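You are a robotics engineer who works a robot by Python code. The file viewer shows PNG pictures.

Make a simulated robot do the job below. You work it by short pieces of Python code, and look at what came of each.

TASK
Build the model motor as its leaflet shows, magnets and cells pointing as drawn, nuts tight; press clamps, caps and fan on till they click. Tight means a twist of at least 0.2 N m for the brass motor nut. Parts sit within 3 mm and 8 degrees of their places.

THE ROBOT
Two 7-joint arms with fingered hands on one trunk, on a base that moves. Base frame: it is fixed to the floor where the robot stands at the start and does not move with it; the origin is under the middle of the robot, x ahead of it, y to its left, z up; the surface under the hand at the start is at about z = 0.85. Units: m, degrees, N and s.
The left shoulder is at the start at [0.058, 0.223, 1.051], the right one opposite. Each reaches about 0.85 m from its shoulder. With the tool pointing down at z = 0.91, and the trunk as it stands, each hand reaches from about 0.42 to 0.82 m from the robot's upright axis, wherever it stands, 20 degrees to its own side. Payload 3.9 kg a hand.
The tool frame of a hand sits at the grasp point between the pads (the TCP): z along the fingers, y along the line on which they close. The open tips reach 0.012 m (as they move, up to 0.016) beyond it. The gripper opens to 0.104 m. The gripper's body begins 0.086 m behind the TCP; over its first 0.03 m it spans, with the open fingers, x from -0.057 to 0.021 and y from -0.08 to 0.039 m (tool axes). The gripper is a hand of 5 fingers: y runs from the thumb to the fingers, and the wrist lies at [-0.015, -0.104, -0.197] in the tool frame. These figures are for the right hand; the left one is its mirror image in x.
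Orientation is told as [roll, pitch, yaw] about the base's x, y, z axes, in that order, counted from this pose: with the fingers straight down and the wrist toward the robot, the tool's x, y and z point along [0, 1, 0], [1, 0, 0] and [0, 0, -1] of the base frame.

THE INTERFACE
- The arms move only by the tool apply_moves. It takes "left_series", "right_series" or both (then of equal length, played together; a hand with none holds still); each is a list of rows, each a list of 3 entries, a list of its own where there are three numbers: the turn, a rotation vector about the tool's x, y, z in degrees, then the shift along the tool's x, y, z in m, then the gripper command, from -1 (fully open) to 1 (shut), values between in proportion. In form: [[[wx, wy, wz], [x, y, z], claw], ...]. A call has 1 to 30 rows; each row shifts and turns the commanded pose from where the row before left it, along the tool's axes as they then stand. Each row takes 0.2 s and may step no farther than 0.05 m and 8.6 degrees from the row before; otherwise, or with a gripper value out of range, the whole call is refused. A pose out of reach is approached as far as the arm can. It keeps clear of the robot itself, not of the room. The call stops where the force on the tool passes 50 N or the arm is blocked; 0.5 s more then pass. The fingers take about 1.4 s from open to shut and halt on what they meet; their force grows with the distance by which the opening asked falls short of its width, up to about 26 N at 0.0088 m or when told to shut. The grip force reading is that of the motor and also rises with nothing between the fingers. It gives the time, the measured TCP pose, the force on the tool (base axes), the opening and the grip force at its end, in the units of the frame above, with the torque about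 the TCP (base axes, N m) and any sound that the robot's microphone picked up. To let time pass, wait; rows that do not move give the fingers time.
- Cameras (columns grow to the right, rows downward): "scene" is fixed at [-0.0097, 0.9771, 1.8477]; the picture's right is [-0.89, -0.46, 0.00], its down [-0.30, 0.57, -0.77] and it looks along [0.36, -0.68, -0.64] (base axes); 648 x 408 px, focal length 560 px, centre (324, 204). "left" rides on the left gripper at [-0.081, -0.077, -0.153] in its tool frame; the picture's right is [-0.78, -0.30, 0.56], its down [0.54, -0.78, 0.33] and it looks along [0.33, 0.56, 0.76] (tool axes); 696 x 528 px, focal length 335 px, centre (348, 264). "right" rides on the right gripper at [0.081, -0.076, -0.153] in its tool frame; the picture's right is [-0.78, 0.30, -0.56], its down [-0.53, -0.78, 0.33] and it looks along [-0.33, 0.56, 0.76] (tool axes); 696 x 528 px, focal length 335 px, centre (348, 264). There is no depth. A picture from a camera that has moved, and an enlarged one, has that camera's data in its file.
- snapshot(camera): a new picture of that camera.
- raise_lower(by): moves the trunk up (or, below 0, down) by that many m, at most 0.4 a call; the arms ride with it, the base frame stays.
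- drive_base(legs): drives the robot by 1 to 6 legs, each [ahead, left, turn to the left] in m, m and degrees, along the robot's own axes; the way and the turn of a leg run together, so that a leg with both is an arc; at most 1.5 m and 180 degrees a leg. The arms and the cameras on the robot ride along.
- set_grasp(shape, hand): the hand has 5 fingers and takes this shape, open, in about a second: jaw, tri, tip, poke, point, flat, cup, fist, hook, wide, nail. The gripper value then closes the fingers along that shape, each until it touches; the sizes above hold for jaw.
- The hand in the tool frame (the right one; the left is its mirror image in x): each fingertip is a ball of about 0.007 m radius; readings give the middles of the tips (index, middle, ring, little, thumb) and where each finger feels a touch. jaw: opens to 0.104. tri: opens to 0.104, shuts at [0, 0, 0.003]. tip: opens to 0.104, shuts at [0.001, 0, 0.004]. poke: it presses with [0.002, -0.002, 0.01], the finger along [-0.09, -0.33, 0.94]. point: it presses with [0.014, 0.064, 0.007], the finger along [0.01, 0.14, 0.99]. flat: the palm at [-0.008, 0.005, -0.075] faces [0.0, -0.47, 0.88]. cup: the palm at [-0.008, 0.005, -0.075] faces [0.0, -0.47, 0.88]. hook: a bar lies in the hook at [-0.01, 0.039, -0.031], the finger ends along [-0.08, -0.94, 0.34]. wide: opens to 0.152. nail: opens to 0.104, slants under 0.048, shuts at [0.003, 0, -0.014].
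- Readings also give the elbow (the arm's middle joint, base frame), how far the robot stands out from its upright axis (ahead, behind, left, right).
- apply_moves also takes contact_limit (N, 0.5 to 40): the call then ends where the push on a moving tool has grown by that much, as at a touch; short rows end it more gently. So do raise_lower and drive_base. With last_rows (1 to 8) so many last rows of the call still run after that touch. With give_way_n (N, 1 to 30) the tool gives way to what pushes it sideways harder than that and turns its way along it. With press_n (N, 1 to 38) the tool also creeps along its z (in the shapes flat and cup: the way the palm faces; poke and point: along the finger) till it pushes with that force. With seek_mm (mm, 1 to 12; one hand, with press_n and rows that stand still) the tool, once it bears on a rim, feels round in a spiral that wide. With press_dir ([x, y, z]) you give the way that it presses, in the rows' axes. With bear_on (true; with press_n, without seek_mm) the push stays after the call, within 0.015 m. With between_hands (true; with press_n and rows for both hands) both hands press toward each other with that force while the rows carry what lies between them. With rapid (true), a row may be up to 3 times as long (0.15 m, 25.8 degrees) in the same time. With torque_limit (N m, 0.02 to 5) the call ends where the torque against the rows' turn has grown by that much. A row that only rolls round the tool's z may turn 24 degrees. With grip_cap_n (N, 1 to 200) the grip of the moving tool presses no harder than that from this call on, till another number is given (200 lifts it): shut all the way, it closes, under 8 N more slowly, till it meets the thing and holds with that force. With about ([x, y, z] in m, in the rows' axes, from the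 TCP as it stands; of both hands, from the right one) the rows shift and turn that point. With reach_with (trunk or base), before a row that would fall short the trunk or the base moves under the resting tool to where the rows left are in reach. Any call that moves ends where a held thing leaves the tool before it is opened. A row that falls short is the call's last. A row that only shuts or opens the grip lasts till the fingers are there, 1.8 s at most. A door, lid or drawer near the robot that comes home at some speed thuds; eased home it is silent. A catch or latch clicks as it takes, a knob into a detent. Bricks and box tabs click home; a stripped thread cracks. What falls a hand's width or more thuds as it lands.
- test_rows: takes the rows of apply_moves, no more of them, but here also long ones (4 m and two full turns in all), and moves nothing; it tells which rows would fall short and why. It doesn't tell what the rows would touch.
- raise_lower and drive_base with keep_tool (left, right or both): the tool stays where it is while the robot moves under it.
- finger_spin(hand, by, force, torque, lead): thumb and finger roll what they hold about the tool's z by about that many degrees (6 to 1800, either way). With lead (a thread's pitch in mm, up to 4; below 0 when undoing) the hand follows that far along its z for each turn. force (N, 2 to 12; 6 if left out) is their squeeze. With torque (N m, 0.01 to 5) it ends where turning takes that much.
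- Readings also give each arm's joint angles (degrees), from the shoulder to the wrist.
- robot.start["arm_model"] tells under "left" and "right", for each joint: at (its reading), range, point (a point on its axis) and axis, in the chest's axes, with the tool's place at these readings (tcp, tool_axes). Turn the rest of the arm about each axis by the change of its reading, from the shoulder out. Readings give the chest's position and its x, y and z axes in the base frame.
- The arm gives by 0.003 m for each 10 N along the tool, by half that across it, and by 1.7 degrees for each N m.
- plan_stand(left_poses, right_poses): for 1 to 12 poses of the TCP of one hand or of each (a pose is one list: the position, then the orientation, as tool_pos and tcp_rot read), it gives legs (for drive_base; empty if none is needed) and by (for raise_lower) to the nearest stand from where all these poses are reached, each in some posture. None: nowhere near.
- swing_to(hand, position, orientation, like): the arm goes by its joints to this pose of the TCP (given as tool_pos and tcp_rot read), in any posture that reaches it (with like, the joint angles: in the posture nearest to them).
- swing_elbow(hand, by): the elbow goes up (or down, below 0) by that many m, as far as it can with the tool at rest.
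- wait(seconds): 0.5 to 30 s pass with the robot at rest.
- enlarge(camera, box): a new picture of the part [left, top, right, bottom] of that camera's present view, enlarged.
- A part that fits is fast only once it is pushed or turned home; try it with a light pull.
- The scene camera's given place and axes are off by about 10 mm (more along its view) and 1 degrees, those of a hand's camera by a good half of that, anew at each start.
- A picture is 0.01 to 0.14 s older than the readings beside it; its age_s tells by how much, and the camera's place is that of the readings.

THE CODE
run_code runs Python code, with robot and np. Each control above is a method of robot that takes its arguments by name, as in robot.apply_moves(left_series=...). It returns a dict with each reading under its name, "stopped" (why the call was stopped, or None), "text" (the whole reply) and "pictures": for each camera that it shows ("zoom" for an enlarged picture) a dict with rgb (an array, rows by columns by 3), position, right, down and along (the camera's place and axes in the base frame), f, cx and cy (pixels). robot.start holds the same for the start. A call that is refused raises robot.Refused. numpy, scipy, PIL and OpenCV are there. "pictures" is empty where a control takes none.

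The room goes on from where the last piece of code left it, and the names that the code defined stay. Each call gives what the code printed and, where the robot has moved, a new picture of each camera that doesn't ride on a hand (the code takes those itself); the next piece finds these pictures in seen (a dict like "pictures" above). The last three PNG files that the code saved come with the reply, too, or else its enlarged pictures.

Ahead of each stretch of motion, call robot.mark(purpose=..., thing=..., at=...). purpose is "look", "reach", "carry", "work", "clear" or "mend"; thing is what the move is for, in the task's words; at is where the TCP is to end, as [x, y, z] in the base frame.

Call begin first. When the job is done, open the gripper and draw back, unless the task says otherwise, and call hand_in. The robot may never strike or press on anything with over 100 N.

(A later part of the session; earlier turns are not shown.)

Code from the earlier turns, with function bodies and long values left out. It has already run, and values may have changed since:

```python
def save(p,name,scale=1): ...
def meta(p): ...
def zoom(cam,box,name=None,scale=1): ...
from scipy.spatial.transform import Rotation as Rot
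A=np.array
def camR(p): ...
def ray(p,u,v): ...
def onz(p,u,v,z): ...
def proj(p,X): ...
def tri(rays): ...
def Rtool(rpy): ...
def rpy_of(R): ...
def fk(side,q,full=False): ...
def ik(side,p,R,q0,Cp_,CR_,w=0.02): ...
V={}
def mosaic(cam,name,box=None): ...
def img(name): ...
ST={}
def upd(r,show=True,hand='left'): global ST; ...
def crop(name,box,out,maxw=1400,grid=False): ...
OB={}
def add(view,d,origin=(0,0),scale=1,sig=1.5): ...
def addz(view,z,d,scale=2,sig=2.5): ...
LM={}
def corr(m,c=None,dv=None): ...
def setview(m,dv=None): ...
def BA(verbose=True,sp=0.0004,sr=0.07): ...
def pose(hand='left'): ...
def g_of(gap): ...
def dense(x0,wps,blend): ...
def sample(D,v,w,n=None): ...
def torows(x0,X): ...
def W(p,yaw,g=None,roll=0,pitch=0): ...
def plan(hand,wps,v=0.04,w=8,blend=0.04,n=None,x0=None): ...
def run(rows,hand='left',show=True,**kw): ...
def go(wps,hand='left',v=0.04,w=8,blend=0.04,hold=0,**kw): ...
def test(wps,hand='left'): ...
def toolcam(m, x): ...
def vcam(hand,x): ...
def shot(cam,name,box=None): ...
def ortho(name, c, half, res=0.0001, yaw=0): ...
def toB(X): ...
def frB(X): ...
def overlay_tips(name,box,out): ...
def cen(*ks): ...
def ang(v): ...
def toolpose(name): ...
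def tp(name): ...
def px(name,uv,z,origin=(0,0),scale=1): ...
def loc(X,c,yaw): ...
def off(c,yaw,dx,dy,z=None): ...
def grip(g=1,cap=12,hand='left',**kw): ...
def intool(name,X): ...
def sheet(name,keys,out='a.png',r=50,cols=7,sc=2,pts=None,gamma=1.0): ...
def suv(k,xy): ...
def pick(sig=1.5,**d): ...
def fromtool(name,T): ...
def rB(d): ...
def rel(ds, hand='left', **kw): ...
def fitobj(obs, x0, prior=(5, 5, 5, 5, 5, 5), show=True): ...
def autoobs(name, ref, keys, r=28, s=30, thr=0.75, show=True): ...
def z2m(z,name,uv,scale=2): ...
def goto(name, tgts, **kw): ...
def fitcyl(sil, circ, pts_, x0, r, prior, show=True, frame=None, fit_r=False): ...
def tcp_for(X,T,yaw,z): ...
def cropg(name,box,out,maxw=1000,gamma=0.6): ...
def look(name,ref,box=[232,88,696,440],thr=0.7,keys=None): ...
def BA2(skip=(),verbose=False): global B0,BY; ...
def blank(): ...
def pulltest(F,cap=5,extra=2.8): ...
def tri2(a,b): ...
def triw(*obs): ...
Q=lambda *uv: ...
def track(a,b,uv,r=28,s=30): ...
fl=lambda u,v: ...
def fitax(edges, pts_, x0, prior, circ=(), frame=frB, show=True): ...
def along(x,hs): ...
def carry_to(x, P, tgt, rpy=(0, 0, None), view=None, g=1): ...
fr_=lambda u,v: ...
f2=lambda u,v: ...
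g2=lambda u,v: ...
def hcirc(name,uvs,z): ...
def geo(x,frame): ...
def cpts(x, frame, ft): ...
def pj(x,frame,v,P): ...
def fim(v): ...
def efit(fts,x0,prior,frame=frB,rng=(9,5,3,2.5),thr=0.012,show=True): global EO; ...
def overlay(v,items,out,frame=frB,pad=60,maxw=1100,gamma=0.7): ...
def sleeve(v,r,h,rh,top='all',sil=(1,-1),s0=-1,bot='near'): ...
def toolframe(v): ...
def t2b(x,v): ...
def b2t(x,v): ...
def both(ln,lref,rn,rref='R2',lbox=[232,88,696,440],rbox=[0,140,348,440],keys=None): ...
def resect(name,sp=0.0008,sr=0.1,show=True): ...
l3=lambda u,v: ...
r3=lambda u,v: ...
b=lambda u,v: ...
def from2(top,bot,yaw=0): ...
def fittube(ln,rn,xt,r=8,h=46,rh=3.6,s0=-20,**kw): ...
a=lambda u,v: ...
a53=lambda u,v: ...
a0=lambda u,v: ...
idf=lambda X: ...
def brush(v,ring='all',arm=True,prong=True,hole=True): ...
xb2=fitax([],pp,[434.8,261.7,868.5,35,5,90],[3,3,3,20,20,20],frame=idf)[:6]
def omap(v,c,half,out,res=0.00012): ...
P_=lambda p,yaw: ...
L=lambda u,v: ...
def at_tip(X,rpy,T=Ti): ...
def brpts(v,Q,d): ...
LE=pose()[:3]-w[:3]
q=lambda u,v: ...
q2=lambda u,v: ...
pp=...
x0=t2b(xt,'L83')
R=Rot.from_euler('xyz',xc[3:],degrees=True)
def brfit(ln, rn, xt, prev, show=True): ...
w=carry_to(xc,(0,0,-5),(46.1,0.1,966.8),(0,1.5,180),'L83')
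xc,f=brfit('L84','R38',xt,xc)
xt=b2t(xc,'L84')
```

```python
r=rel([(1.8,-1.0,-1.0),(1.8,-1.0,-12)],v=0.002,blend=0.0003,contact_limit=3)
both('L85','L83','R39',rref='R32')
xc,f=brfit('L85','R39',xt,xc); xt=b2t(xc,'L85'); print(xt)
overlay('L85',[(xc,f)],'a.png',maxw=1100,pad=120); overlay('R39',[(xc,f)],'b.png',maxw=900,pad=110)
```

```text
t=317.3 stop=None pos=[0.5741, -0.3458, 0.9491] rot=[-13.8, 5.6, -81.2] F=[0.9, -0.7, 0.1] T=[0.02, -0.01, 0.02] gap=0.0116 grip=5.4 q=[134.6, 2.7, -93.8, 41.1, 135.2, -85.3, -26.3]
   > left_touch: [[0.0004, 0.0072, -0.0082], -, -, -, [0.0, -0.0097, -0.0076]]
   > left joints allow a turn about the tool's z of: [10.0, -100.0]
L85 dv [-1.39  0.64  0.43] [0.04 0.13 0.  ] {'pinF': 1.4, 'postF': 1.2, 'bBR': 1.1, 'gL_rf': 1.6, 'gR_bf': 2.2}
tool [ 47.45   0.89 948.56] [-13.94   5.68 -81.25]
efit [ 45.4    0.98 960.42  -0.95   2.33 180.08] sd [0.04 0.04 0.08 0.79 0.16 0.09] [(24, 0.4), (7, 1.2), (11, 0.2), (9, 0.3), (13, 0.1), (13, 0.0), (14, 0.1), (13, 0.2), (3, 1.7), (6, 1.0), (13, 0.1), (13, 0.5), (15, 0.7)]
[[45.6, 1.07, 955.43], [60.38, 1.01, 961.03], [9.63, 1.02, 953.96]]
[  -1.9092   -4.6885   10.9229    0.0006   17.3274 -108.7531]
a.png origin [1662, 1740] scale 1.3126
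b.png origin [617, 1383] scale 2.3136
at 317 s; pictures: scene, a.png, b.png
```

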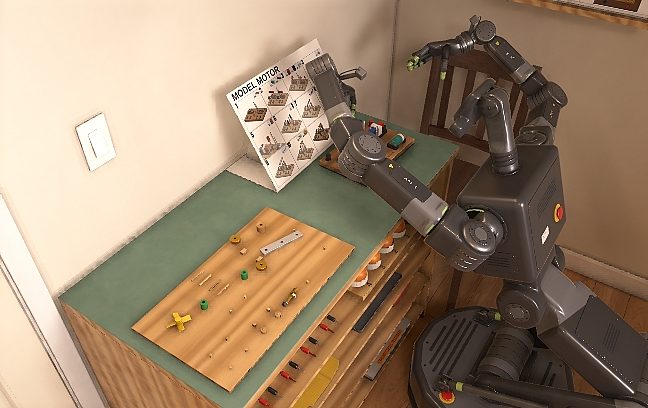

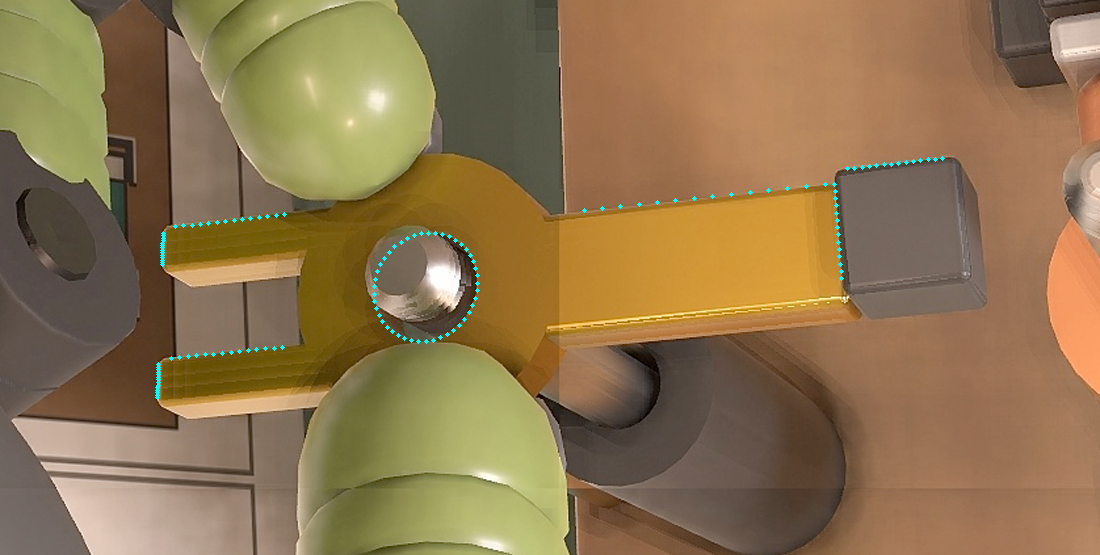

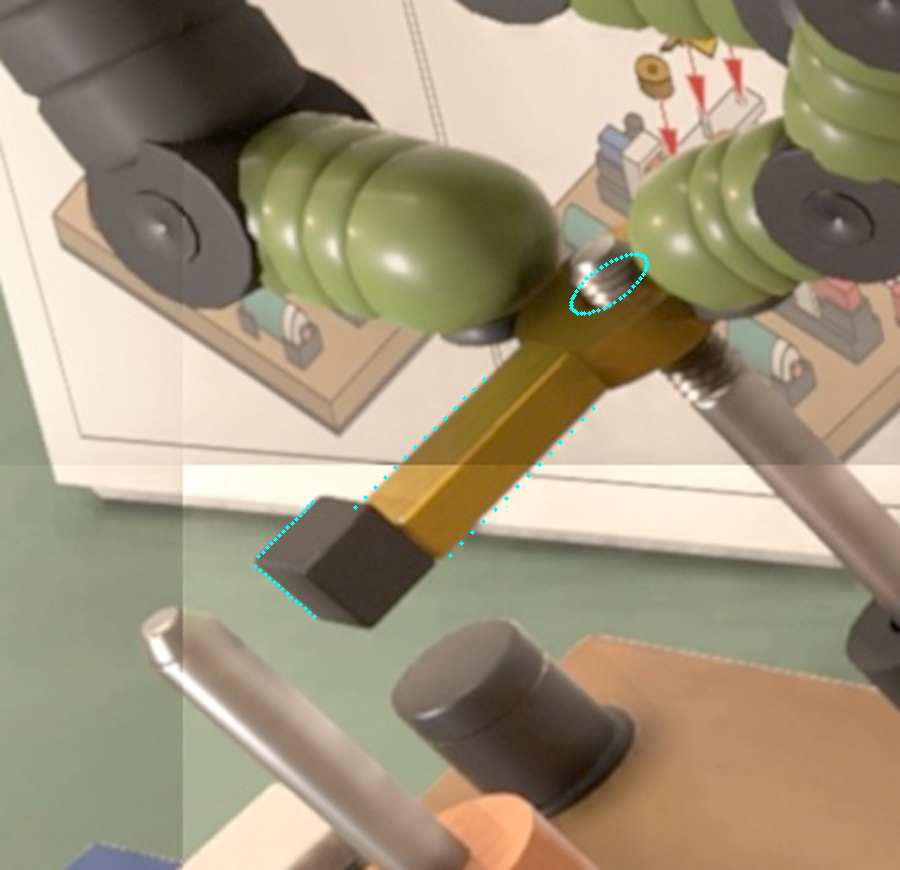

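```python
r=rel([(0.9,-0.7,-6),(0.9,-0.7,-24)],v=0.004,blend=0.001,contact_limit=3)
both('L86','L83','R40',rref='R32')
xc,f=brfit('L86','R40',xt,xc); xt=b2t(xc,'L86'); print(xt)
overlay('L86',[(xc,f)],'a.png',maxw=1200,pad=200); overlay('R40',[(xc,f)],'b.png',maxw=900,pad=130)
```

```text
t=319.3 stop=None pos=[0.5736, -0.3451, 0.9245] rot=[-13.7, 5.6, -81.2] F=[-1.3, -0.5, -0.7] T=[0.0, -0.02, 0.03] gap=0.0119 grip=5.2 q=[132.4, 4.4, -93.8, 45.4, 133.5, -82.0, -25.6]
   > left_touch: [[0.0009, 0.0072, -0.0077], -, -, -, [0.0003, -0.0099, -0.0087]]
   > left joints allow a turn about the tool's z of: [20.0, -100.0]
L86 dv [-0.62 -0.01 -0.99] [0.08 0.1  0.07] {'pinF': 0.4, 'postF': 1.1, 'bBR': 1.1, 'gL_rf': 2.1, 'gR_bf': 2.8}
tool [ 48.39  -0.33 923.5 ] [-14.01   5.66 -81.27]
efit [ 46.38  -0.03 935.26   0.07  -0.34 176.48] sd [0.04 0.04 0.07 0.78 0.14 0.09] [(16, 0.6), (5, 1.0), (5, 0.7), (11, 0.3), (12, 0.1), (14, 0.3), (13, 0.1), (12, 0.1), (10, 0.4), (4, 0.6), (12, 0.4), (13, 0.2), (21, 0.3)]
[[46.35, -0.03, 930.26], [61.35, -0.95, 935.17], [10.41, 2.18, 930.48]]
[  -2.0767   -4.5741   10.8299    0.0046   14.749  -112.5122]
a.png origin [1584, 1685] scale 1.206
b.png origin [686, 1445] scale 2.0979
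at 319 s; pictures: scene, a.png, b.png
```

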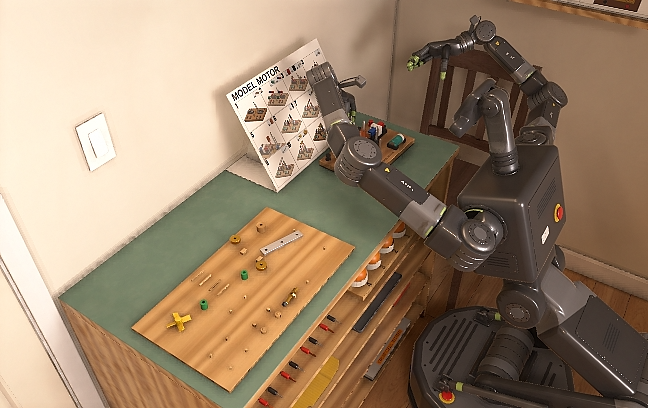

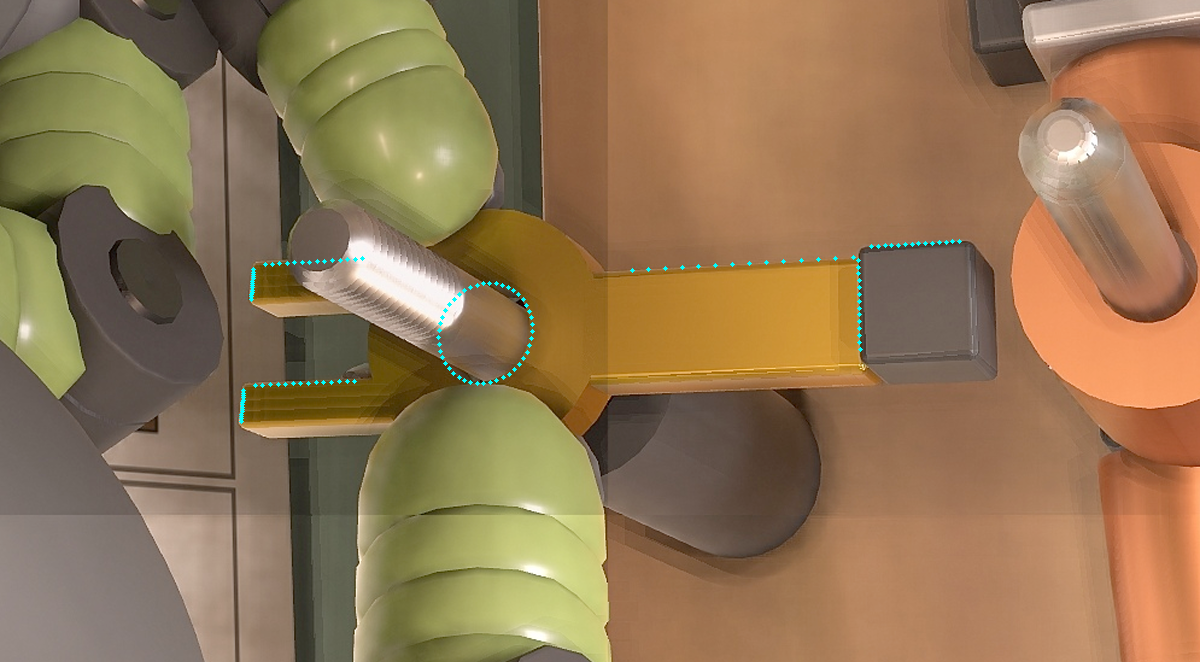

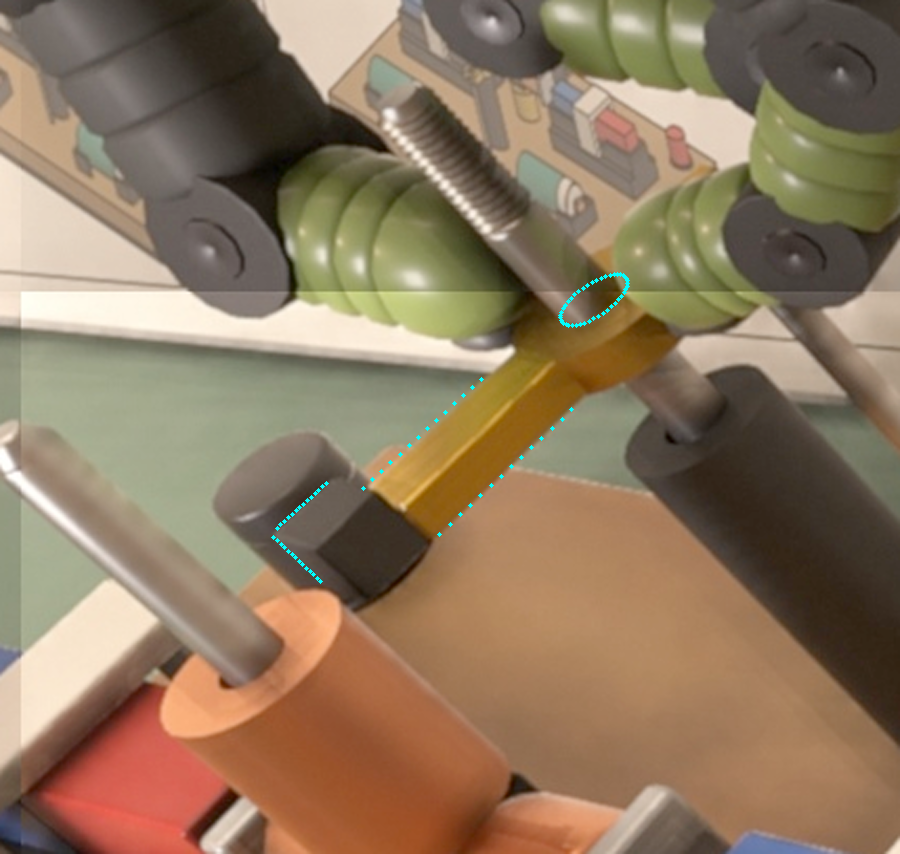

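```python
w=carry_to(xc,(0,0,-5),(46.25,0.0,927.5),(0,0,180),'L86'); w2=list(w); w2[2]-=0.012
r=go([w,w2],v=0.002,w=2,blend=0.0005,contact_limit=2.5)
both('L87','L83','R41',rref='R32')
xc,f=brfit('L87','R41',xt,xc); xt=b2t(xc,'L87'); print(xt)
overlay('L87',[(xc,f)],'a.png',maxw=1200,pad=200); overlay('R41',[(xc,f)],'b.png',maxw=900,pad=130)
```

```text
t=321.6 stop=stopped in row 9 (left hand): the force on the tool changed by as much as was asked; the commanded pose now lies on the row's line, as far along as the tool got pos=[0.5745, -0.3462, 0.9121] rot=[-13.9, 5.4, -78.0] F=[0.4, -0.1, 1.0] T=[0.03, -0.02, 0.0] gap=0.012 grip=4.7 q=[131.0, 6.8, -94.8, 50.4, 132.3, -77.5, -21.7]
   > left_touch: [[0.0016, 0.0071, -0.0076], -, -, -, [-0.0002, -0.0094, -0.0082]]
   > left joints allow a turn about the tool's z of: [20.0, -100.0]
   > stopped in row 9 (left hand): the force on the tool changed by as much as was asked; the commanded pose now lies on the row's line, as far along as the tool got
L87 dv [-0.16  0.38 -0.36] [0.06 0.06 0.12] {'pinF': 1.0, 'postF': 1.0, 'gL_rf': 1.8, 'gR_bf': 1.9}
tool [ 48.5    0.31 911.6 ] [-14.01   5.51 -77.87]
efit [ 46.62   0.46 923.25   0.2   -0.57 179.48] sd [0.04 0.04 0.07 0.82 0.14 0.1 ] [(16, 0.6), (8, 1.4), (7, 1.0), (11, 0.8), (12, 0.0), (13, 0.4), (12, 0.2), (13, 0.2), (10, 0.4), (4, 0.5), (14, 0.1), (12, 0.6), (22, 0.3)]
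[[46.57, 0.45, 918.25], [61.61, 0.33, 923.1], [10.57, 0.78, 918.61]]
[  -1.9506   -4.4353   10.7659   -0.1095   14.4564 -112.9246]
a.png origin [1583, 1687] scale 1.2072
b.png origin [722, 1479] scale 2.1378
at 322 s; pictures: scene, a.png, b.png
```

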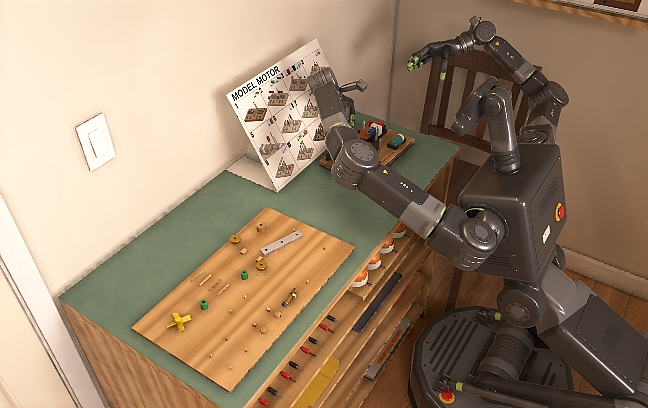

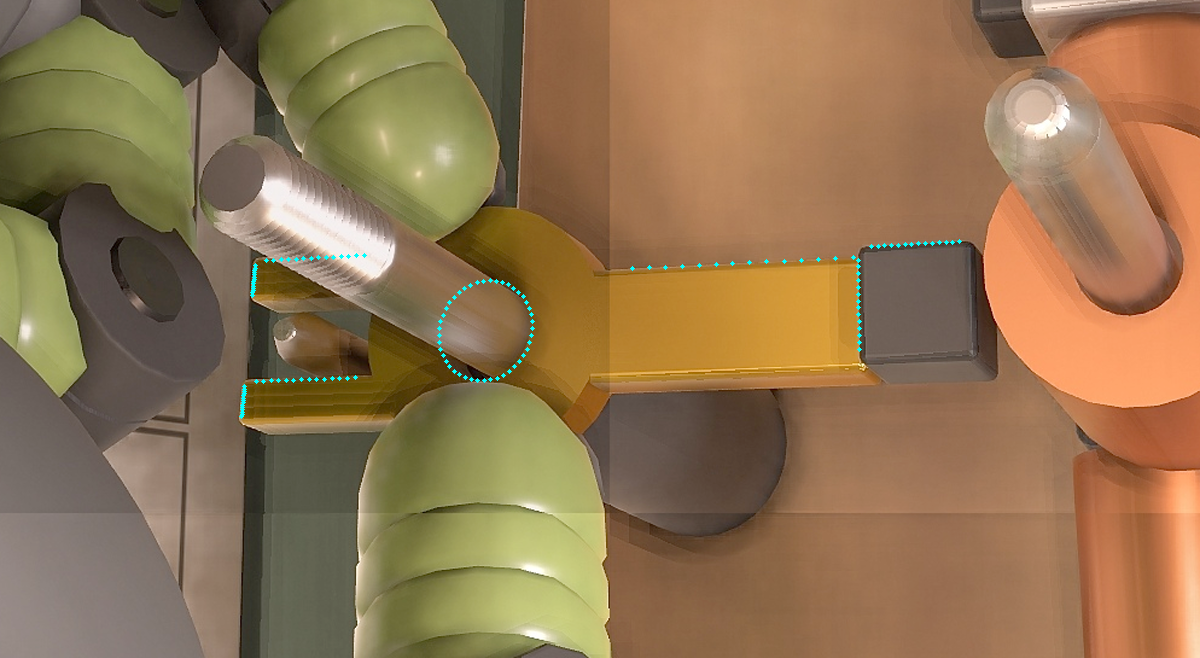

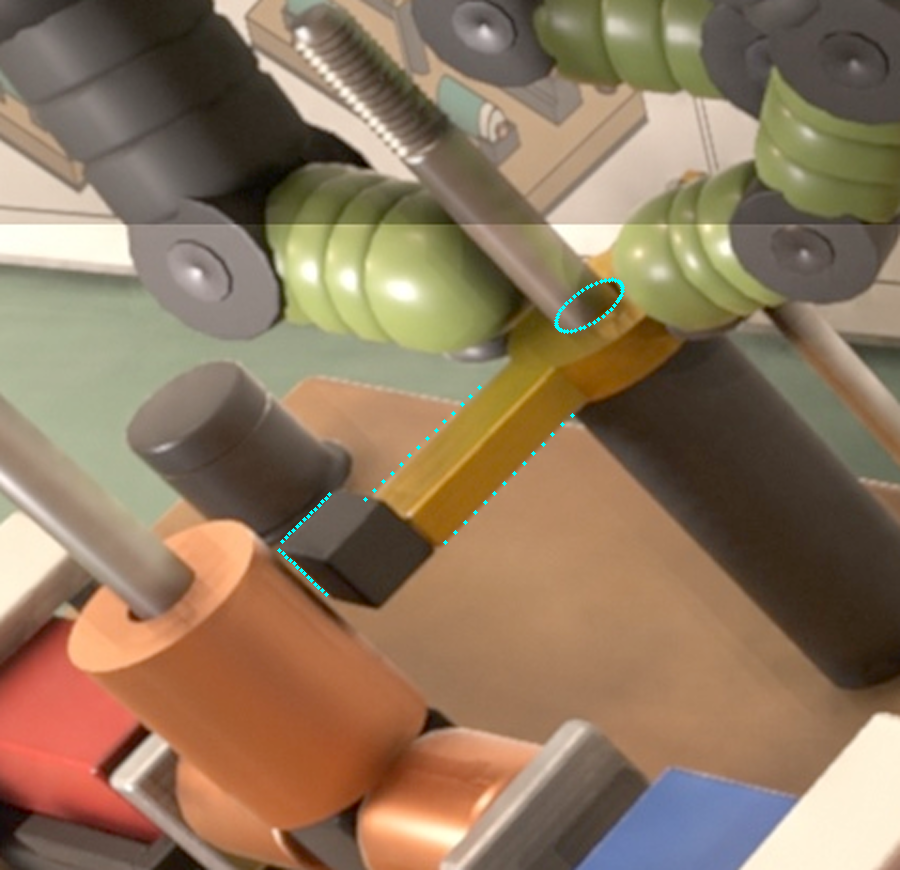

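```python
robot.mark(purpose="clear",thing="brush",at=[0.574,-0.346,0.985])
g=g_of(0.030)
r=rel([(0,0,0,0,0,0,g)],hold=1)
r=rel([(0.5,0,30,0,0,0,g),(0.5,0,62,6,-3,0,g)],v=0.012,w=3)
r=upd(robot.raise_lower(by=0.1,keep_tool='both'))
both('L88','L83','R42',rref='R32')
cropg('L88',(1700,1500,3100,2500),'a.png',1100,0.7)
cropg('R42',(500,1350,1300,2050),'b.png',1100,0.7)
gi=g_of(0.046); Ti=A([0.0,0.030,-0.0123]); rp=[8,3,130]
w0=at_tip([0.418,0.279,0.892],rp,Ti)+[gi]
wps=[W([0.53,-0.18,1.0],-45,gi),W([0.46,0.12,0.97],70,gi),w0]
test(wps+[at_tip([0.418,0.279,0.867],rp,Ti)+[gi],at_tip([0.446,0.273,0.867],rp,Ti)+[gi],W([0.447,0.26,0.851],130,gi),W([0.447,0.26,0.851],145,gi),W([0.447,0.2,0.95],130,gi),list(frB([-0.046,0,0.97]))+[-16,5,62,gi],list(frB([-0.046,0,0.91]))+[-16,5,62,gi]])
```

```text
t=323.4 stop=None pos=[0.5746, -0.3462, 0.9119] rot=[-13.9, 5.4, -78.0] F=[0.4, -0.2, -0.1] T=[0.01, 0.03, 0.0] gap=0.0296 grip=0.0 q=[131.0, 6.8, -94.9, 50.5, 132.2, -77.5, -21.7]
   > left joints allow a turn about the tool's z of: [20.0, -100.0]
t=325.3 stop=None pos=[0.5757, -0.3451, 0.9734] rot=[-7.8, 2.6, -78.1] F=[0.0, -0.2, -0.8] T=[0.02, 0.01, 0.03] gap=0.0296 grip=0.1 q=[136.2, 6.4, -91.4, 48.8, 129.7, -79.1, -22.0]
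   > left joints allow a turn about the tool's z of: [20.0, -100.0]
t=327.5 stop=None pos=[0.575, -0.3451, 0.9722] rot=[-7.9, 2.6, -78.1] F=[0.1, -0.7, 0.3] T=[-0.01, 0.0, 0.0] gap=0.0296 grip=0.0 q=[115.0, 4.4, -98.5, 44.5, 130.4, -70.1, -31.8]
L88 dv [-0.73  0.77  0.48] [0.03 0.09 0.02] {'pinF': 1.1, 'postF': 0.7, 'bBR': 1.5, 'gL_rf': 1.7, 'gR_bf': 2.8, 'gR_rf': 0.9, 'gR_rn': 3.5}
tool [ 49.5   -0.01 971.64] [ -8.07   2.72 -78.08]
a.png origin [1700, 1500] scale 0.7857
b.png origin [500, 1350] scale 1.375
every row is in reach
left fingertips at the last pose, as now bent (base frame): [[0.49, -0.309, 0.924], [0.462, -0.32, 0.955], [0.445, -0.315, 0.959], [0.434, -0.31, 0.962], [0.469, -0.349, 0.928]]
at 328 s; pictures: scene, a.png, b.png
```

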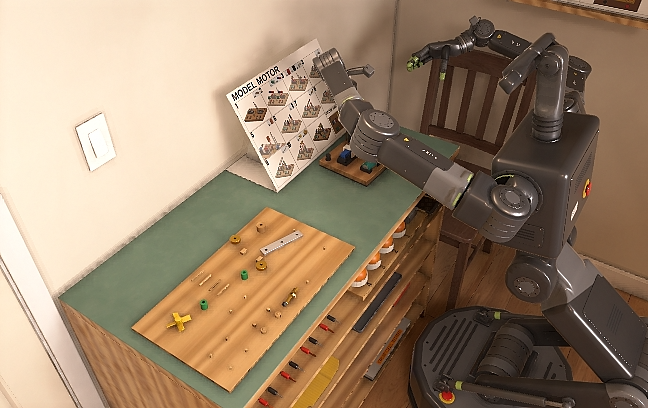

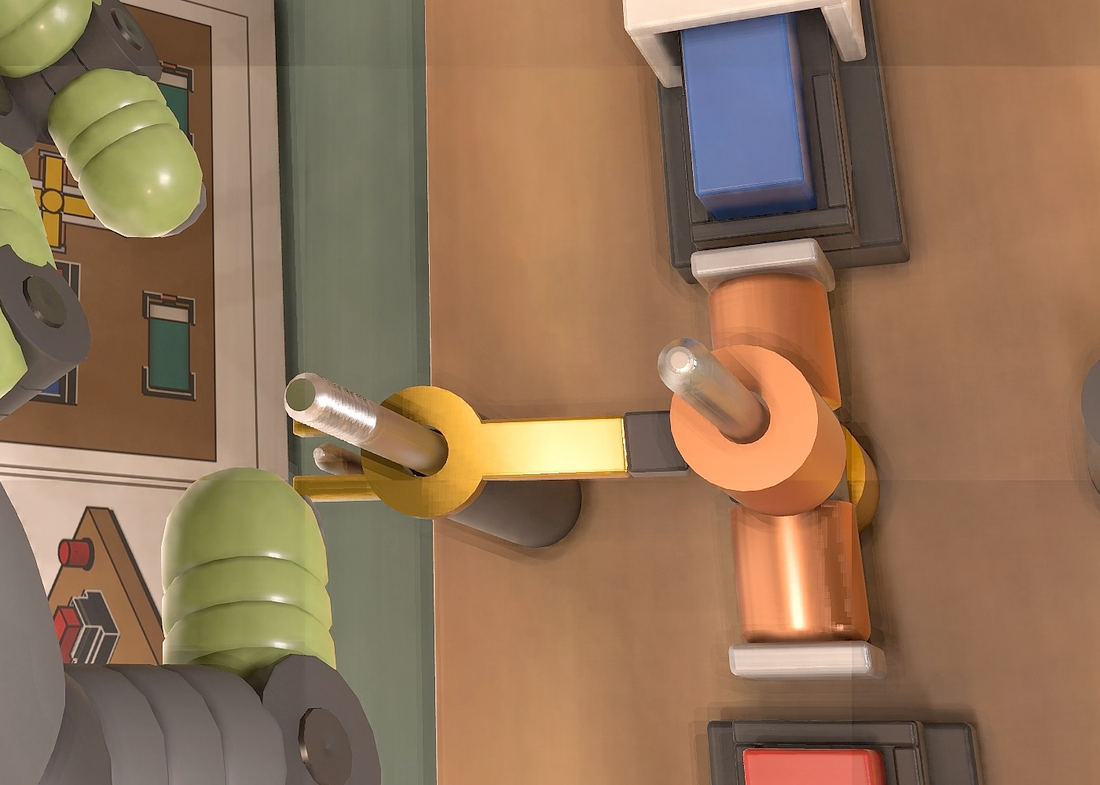

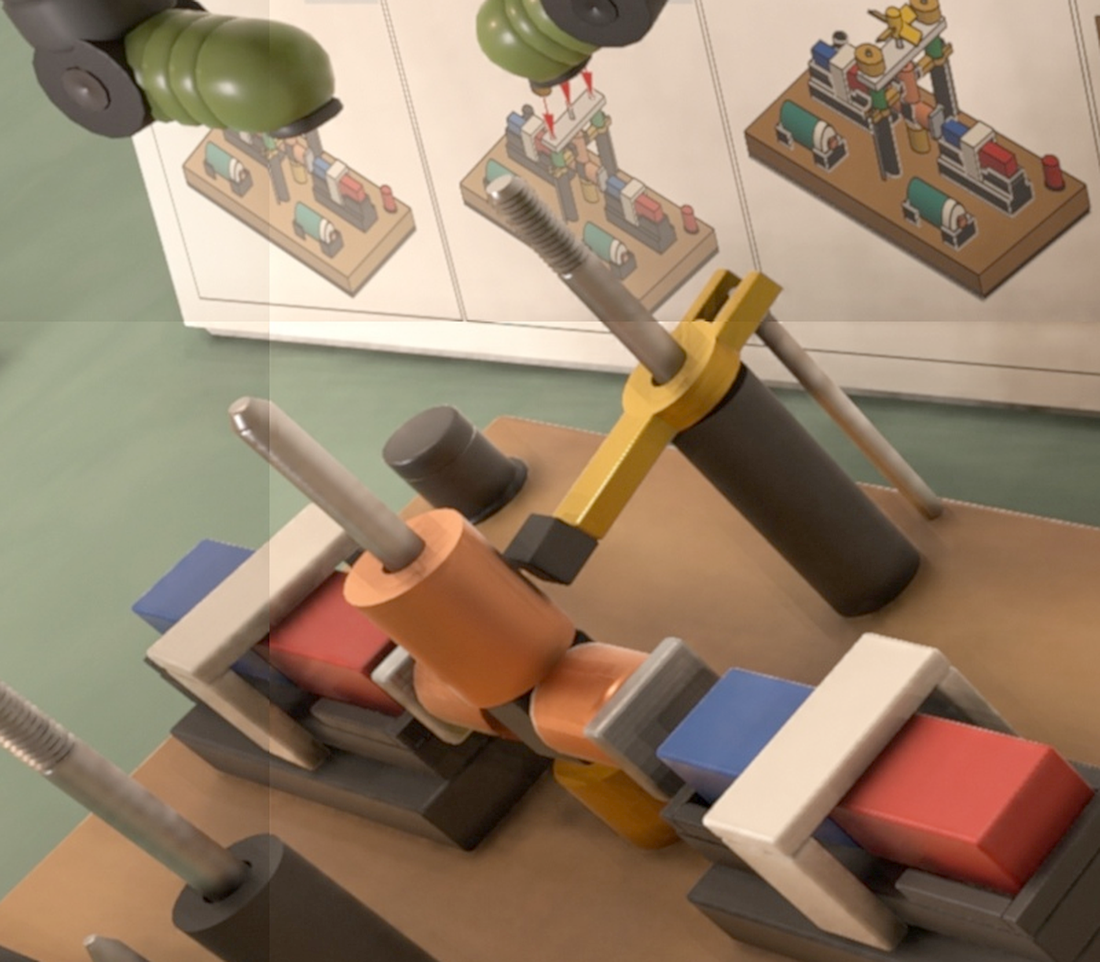

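```python
robot.mark(purpose="reach",thing="brush",at=[float(a) for a in w0[:3]])
p=pose()
wps=[W([0.565,-0.27,0.995],-66,gi),W([0.46,0.12,0.965],70,gi),w0]
r=go(wps,v=0.04,w=8,blend=0.02,hold=1); LE=pose()[:3]-w0[:3]; print(LE,ST['left_fingertips'],ST['left_elbow'])
shot('left','L89',[232,88,696,440])
crop('L89',(1400,1000,3400,2640),'a.png',1300)
```

```text
t=334.3 stop=None pos=[0.436, 0.2539, 0.8826] rot=[7.8, 3.4, 129.9] F=[0.1, -0.8, -0.5] T=[-0.01, 0.0, 0.01] gap=0.0457 grip=0.1 q=[134.7, 66.6, -132.8, 86.2, 92.7, -114.0, 145.7]
   > left joints allow a turn about the tool's z of: [270.0, -40.0]
[-0.0004 -0.0006  0.0012] [[-0.0009, 0.0298, -0.0145], [0.0088, -0.0029, -0.0477], [0.025, -0.0067, -0.055], [0.0357, -0.0075, -0.0628], [-0.001, -0.03, -0.015]] [0.2171, 0.2744, 1.1261]
a.png origin [1400, 1000] scale 0.65
at 334 s; pictures: scene, a.png
```

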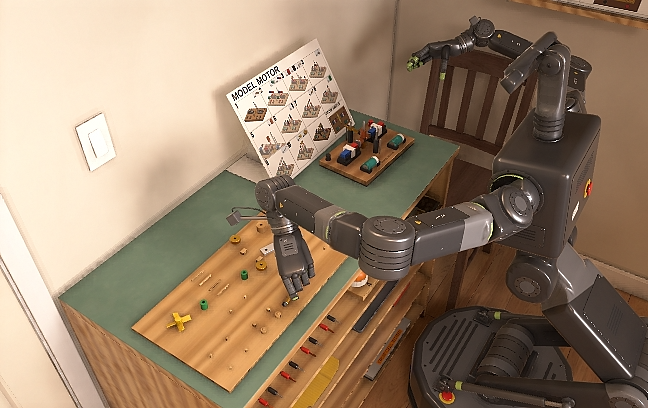

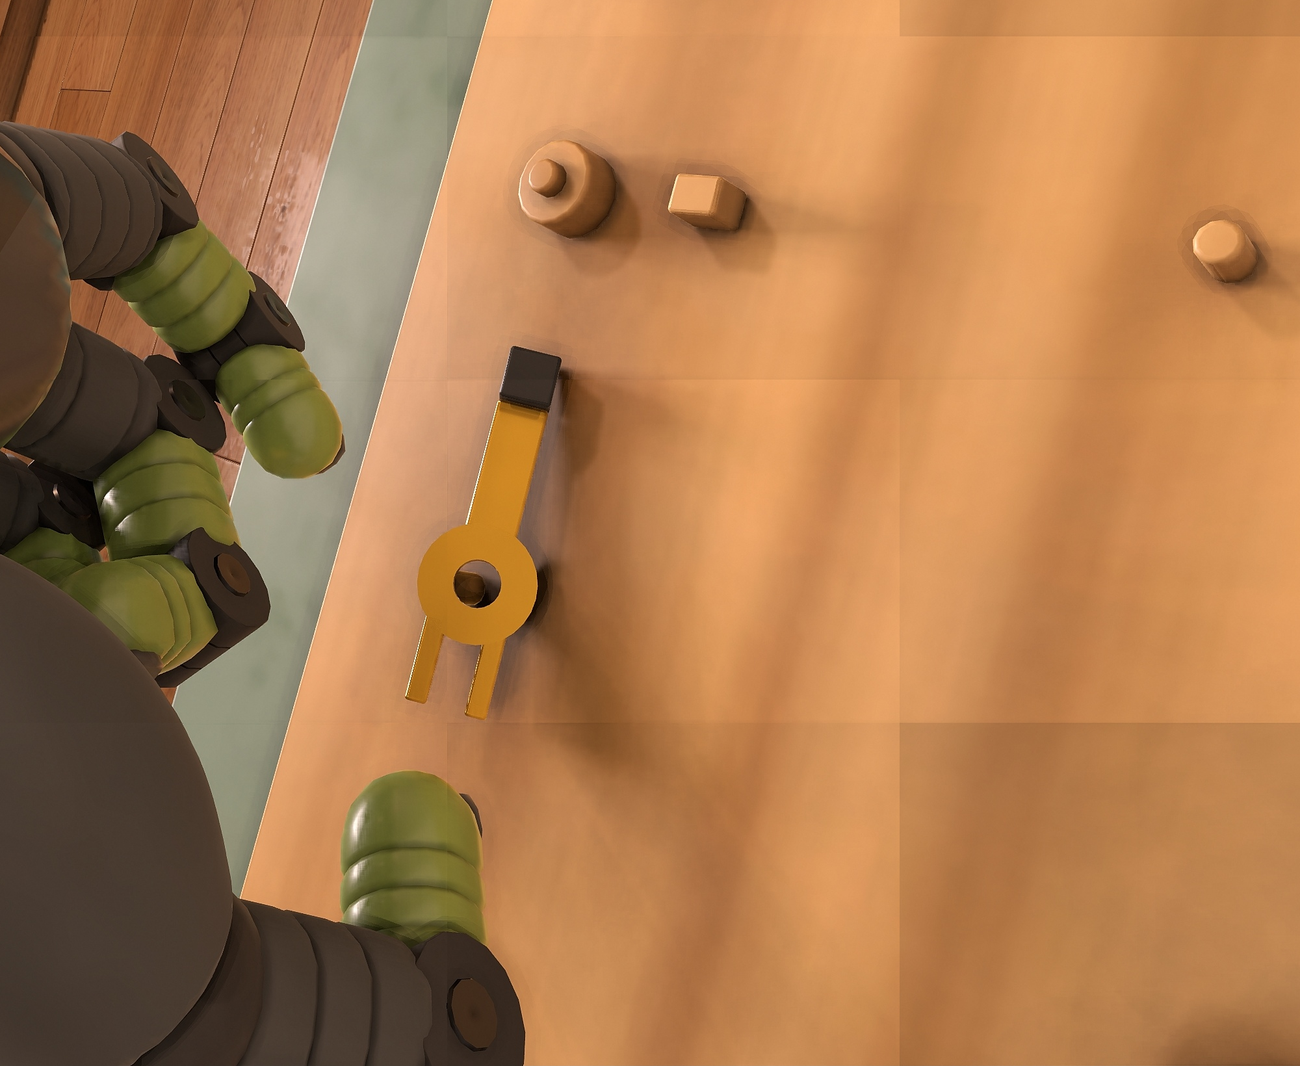

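```python
L=lambda u,v:A([1400,1000])+A([u,v])/0.65
c,R=geo(xb2,idf); LM['b2p1']=c+R@A([-18.8,5.9,0])*1e-3; LM['b2c']=c+R@A([32,0,3])*1e-3
add('L89',{'br2':(478,584),'peg1':(1217,240),'b2p1':(405,697),'b2c':(530,377)},(1400,1000),0.65,sig=2); resect('L89'); print(np.round(tp('L89'),4))
X,e=tri([ray(V['L89'],*L(693,194)),ray(V['L53'],*(A([1300,1200])+A([530,790])/0.7778))]); print('block',X,e)
LM['blk2']=px('L89',L(693,194),0.8672); LM['knob']=px('L89',L(546,175),0.873); add('L89',{'blk2':(693,194),'knob':(546,175)},(1400,1000),0.65,sig=3); print(LM['blk2'],LM['knob'])
Ti=A([-0.0009,0.0298,-0.0145]); rp=[7,3,130]; zz=0.8592+0.007+0.0016
w1=at_tip([0.418,0.279,zz],rp,Ti)+[gi]
r=goto('L89',[w1],v=0.006,contact_limit=3)
shot('left','L90',[232,88,696,440]); autoobs('L90','L89',['br2','peg1','b2p1','b2c','blk2'],r=50,s=45,thr=0.6); resect('L90'); T=tp('L90'); print(np.round(T,4),np.round(fromtool('L90',Ti)*1e3,1))
crop('L90',(1500,1100,2700,2300),'a.png',900)
```

```text
L89 dv [-0.28 -1.06  0.33] [-0.09  0.07 -0.2 ] {'br2': 3.9, 'peg1': 3.1, 'b2p1': 0.5, 'b2c': 2.4}
[  0.4339   0.252    0.8822   7.9069   3.3344 129.6612]
block [0.46   0.3218 0.8673] [5.273540364757891e-05, 5.2735403647391434e-05]
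[0.4599 0.3219 0.8672] [0.4374 0.3237 0.873 ]
t=336.1 stop=None pos=[0.4354, 0.2551, 0.8552] rot=[6.9, 2.8, 130.4] F=[-1.2, -1.1, 0.2] T=[0.01, 0.04, 0.0] gap=0.0457 grip=0.1 q=[131.3, 67.0, -133.0, 86.9, 91.4, -110.6, 147.8]
   > left joints allow a turn about the tool's z of: [290.0, -40.0]
ncc {'br2': 0.75, 'peg1': 0.95, 'b2p1': 0.88, 'b2c': 0.84, 'blk2': 0.97}
L90 dv [-0.85 -1.93  0.  ] [-0.13  0.04 -0.03] {'br2': 5.5, 'b2p1': 1.1, 'b2c': 7.3, 'blk2': 2.9}
[  0.4343   0.2541   0.8557   7.0701   2.9113 130.513 ] [416.5 279.  868.4]
a.png origin [1500, 1100] scale 0.75
at 336 s; pictures: scene, a.png
```

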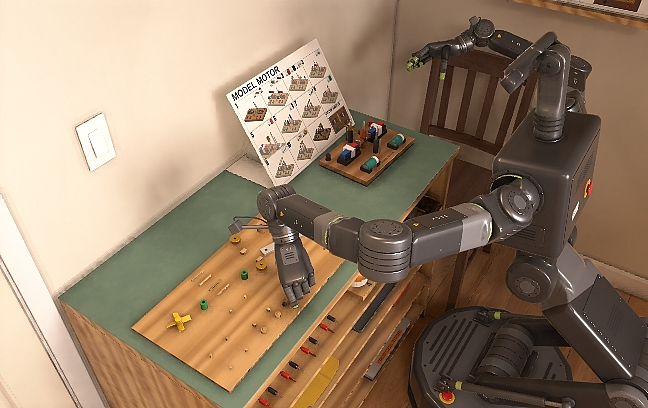

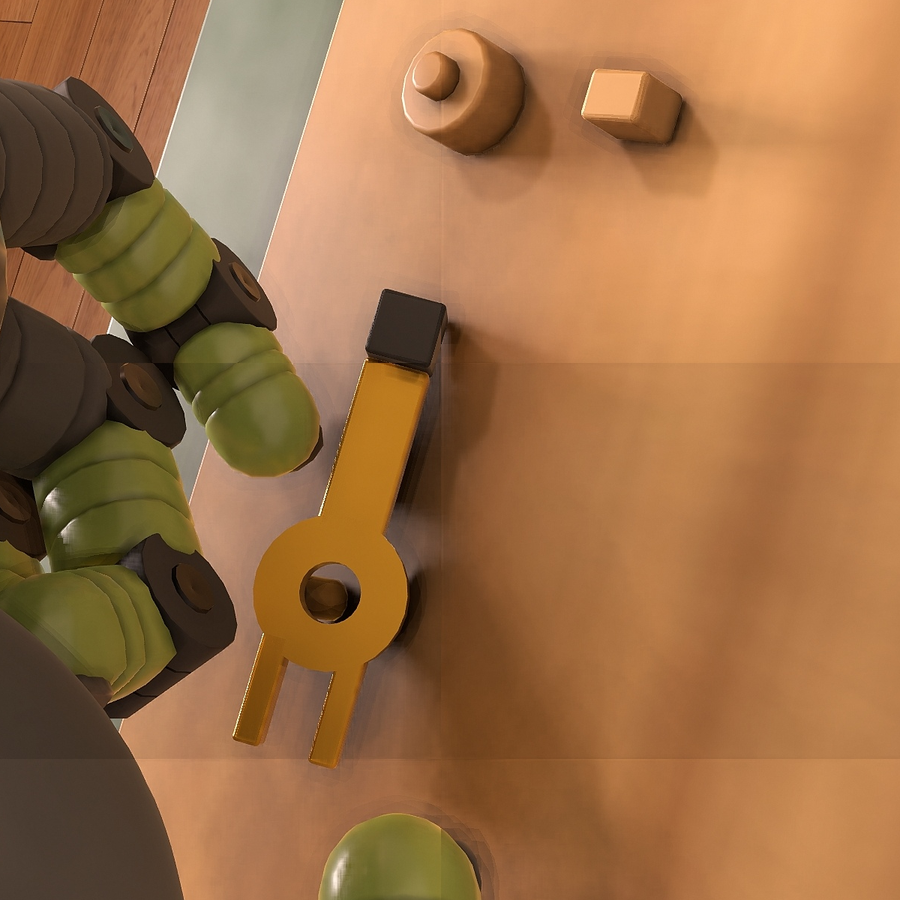

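```python
robot.mark(purpose="work",thing="brush",at=[0.462,0.249,0.855])
zz=0.8677
ws=[at_tip([x_,y_,zz],rp,Ti)+[gi] for x_,y_ in ((0.424,0.2775),(0.435,0.276),(0.445,0.2735))]
r=goto('L90',ws,v=0.004,w=3,blend=0.003,contact_limit=4)
shot('left','L91',[232,88,696,440]); autoobs('L91','L89',['peg1','blk2','knob'],r=50,s=45,thr=0.6); resect('L91'); T=tp('L91'); print(np.round(T,4),np.round(fromtool('L91',Ti)*1e3,1))
crop('L91',(1500,1100,2700,2300),'a.png',1000)
```

```text
t=338.4 stop=None pos=[0.464, 0.2483, 0.8526] rot=[7.0, 2.7, 129.8] F=[0.3, 0.1, 1.1] T=[0.03, 0.02, -0.01] gap=0.0457 grip=0.0 q=[129.4, 61.0, -134.3, 80.2, 94.3, -108.1, 145.3]
   > left joints allow a turn about the tool's z of: [290.0, -50.0]
ncc {'peg1': 0.8, 'blk2': 0.91, 'knob': 0.83}
L91 dv [ 0.29 -0.25  1.14] [ 0.01  0.1  -0.13] {'peg1': 3.5, 'blk2': 4.4, 'knob': 12.9}
[  0.4628   0.2468   0.8545   6.9973   2.695  129.8887] [445.3 271.9 867.3]
a.png origin [1500, 1100] scale 0.8333
at 338 s; pictures: scene, a.png
```

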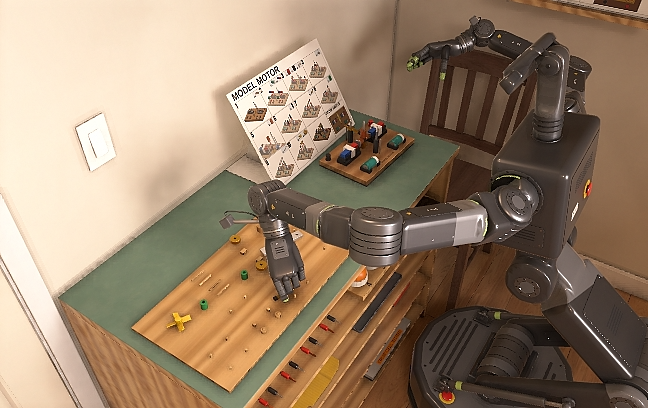

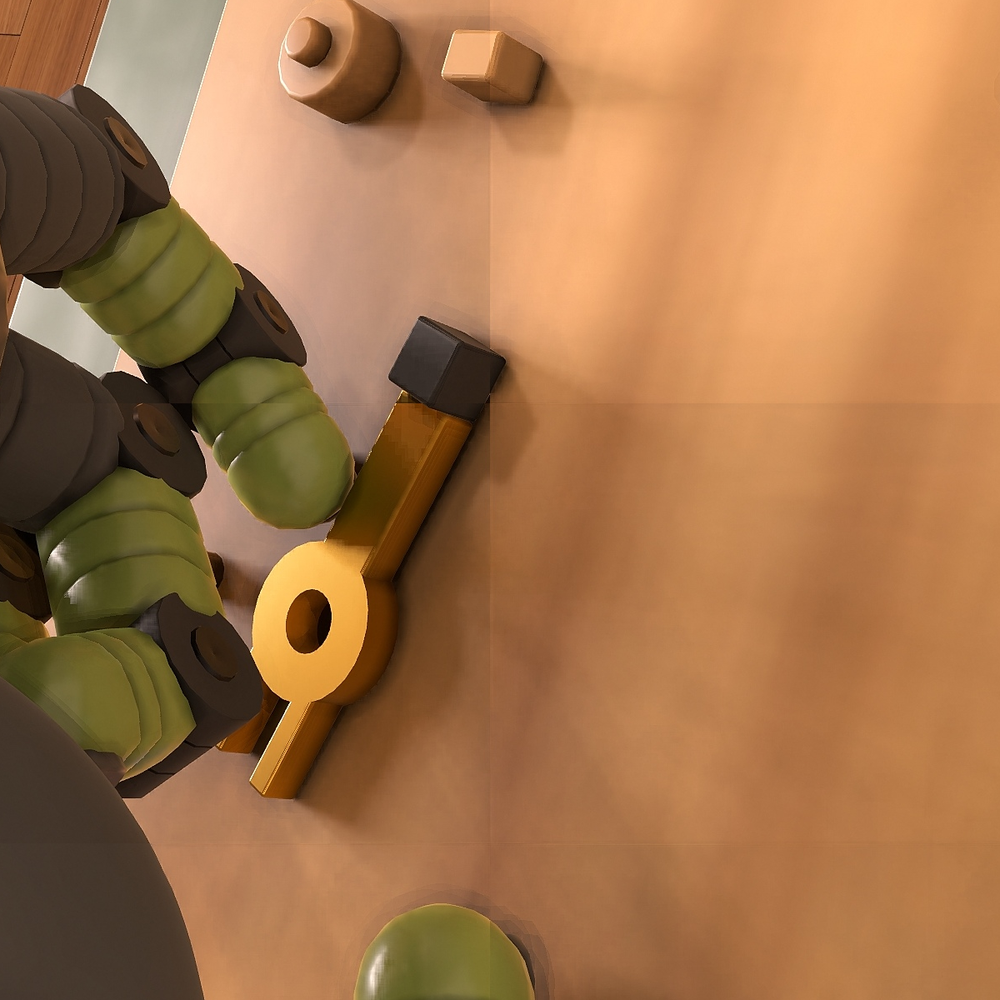

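```python
del OB[('L91','knob')]; resect('L91')
o_=(1500,1100); s_=0.8333
c=px('L91',(308,621),0.8642,o_,s_); pe=px('L91',(422,407),0.8642,o_,s_); print(c,ang(pe-c))
fb=[('c','L91',0,3.6,'all'),('c','L91',0,9,'all'),('l','L91',(11,3.9,0),(27,3.9,0)),('l','L91',(-10,-3.1,0),(-18,-3.1,0)),('l','L91',(29,3.9,3),(35,3.9,3))]
xb=efit(fb,np.r_[c*1e3,0,0,ang(pe-c)],(3,3,0.3,0.3,0.3,6),frame=idf); overlay('L91',[(xb,fb)],'a.png',frame=idf,pad=60,maxw=600)
print('peg edge',px('L91',(222,570),0.862,o_,s_))
cb=xb[:3]*1e-3
for yp in (130,140,148,155):
    t=tcp_for(cb,[-0.003,-0.0005,0],yp,0.851); print(yp,np.round(t,4),np.round(off(cb,yp,0.021,0),4)); test([W(t+[0,0,0.012],yp,None),W(t,yp,None),W(t+[0,0,0.03],yp,None)])
```

```text
L91 dv [-0.12  0.03  0.37] [ 0.01  0.04 -0.05] {'peg1': 1.5, 'blk2': 6.1}
[0.4512 0.2569 0.8642] 67.84636969865889
efit [451.17 256.85 864.09  -0.11  -0.04  67.82] sd [0.29 0.05 0.27 0.25 0.27 0.31] [(40, 0.4), (31, 0.2), (12, 1.3), (6, 1.7), (13, 0.1)]
a.png origin [1739, 1426] scale 0.9036
peg edge [0.4326 0.2604 0.862 ]
130 [0.4486 0.2553 0.851 ] [0.4377 0.2729 0.8641]
every row is in reach
left fingertips at the last pose, as now bent (base frame): [[0.43, 0.28, 0.896], [0.443, 0.248, 0.93], [0.434, 0.235, 0.937], [0.426, 0.227, 0.944], [0.469, 0.235, 0.898]]
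140 [0.4489 0.2549 0.851 ] [0.4351 0.2703 0.8641]
every row is in reach
left fingertips at the last pose, as now bent (base frame): [[0.426, 0.276, 0.896], [0.445, 0.247, 0.931], [0.438, 0.232, 0.938], [0.432, 0.223, 0.945], [0.473, 0.238, 0.898]]
148 [0.4492 0.2546 0.851 ] [0.4334 0.268  0.8641]
every row is in reach
left fingertips at the last pose, as now bent (base frame): [[0.424, 0.272, 0.896], [0.447, 0.247, 0.931], [0.442, 0.231, 0.938], [0.437, 0.221, 0.945], [0.476, 0.242, 0.898]]
155 [0.4495 0.2543 0.851 ] [0.4321 0.2657 0.8641]
every row is in reach
left fingertips at the last pose, as now bent (base frame): [[0.423, 0.269, 0.896], [0.448, 0.246, 0.931], [0.445, 0.23, 0.938], [0.441, 0.22, 0.945], [0.478, 0.245, 0.898]]
at 338 s; pictures: scene, a.png
```

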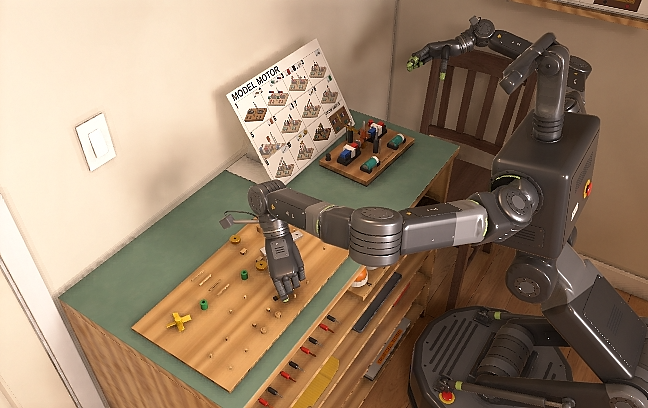

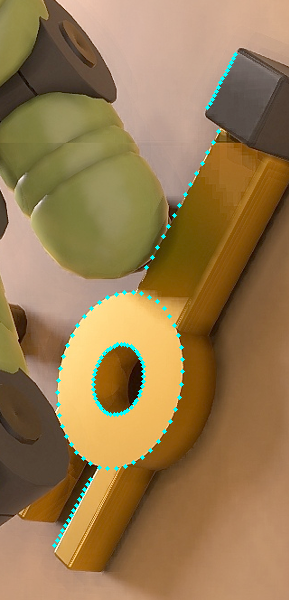

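```python
t=tcp_for(cb,[-0.0032,-0.0003,0],136,0.8555)
robot.mark(purpose="reach",thing="brush",at=[float(t[0]),float(t[1]),0.851])
T=tp('L91')
r=goto('L91',[list(T[:3]+[-0.006,0.002,0.002])+[5,2,132,g_of(0.040)],W(t,136,g_of(0.028))],v=0.004,w=3,blend=0.002,contact_limit=4)
shot('left','L92',[232,88,696,440]); autoobs('L92','L89',['peg1','blk2'],r=50,s=45,thr=0.6); resect('L92'); T=tp('L92'); print(np.round(T,4))
fb=[('c','L92',0,3.6,'all'),('c','L92',0,9,'all'),('l','L92',(11,3.9,0),(27,3.9,0)),('l','L92',(-10,-3.1,0),(-18,-3.1,0)),('l','L92',(29,3.9,3),(35,3.9,3))]
xb=efit(fb,xb,(3,3,0.3,0.3,0.3,6),frame=idf,rng=(20,12,6,3,2.5)); print(np.round(intool('L92',xb[:3]*1e-3)*1e3,1),ST['left_fingertips'])
overlay('L92',[(xb,fb)],'a.png',frame=idf,pad=250,maxw=1000)
```

```text
t=340.1 stop=None pos=[0.4508, 0.2554, 0.8572] rot=[0.0, 0.3, 136.1] F=[0.8, -0.5, 0.5] T=[0.02, -0.01, 0.02] gap=0.0289 grip=0.0 q=[131.5, 63.6, -134.9, 86.0, 91.4, -109.8, 157.2]
   > left joints allow a turn about the tool's z of: [310.0, -20.0]
ncc {'peg1': 0.92, 'blk2': 0.95}
L92 dv [ 0.26 -0.28  0.03] [-0.01  0.01 -0.05] {'peg1': 1.4, 'blk2': 4.3}
[  0.4489   0.2547   0.8562  -0.0315   0.5514 136.0779]
efit [451.06 256.93 863.97  -0.22  -0.07  67.24] sd [0.22 0.04 0.27 0.26 0.28 0.25] [(44, 0.3), (30, 0.2), (12, 1.2), (5, 1.8), (12, 0.2)]
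[-3.1 -0.  -7.7] [[-0.002, 0.0205, -0.0139], [0.0087, -0.004, -0.0478], [0.0247, -0.0072, -0.0555], [0.0366, -0.0083, -0.0623], [-0.0009, -0.0229, -0.0152]]
a.png origin [1632, 1361] scale 0.9794
at 340 s; pictures: scene, a.png
```

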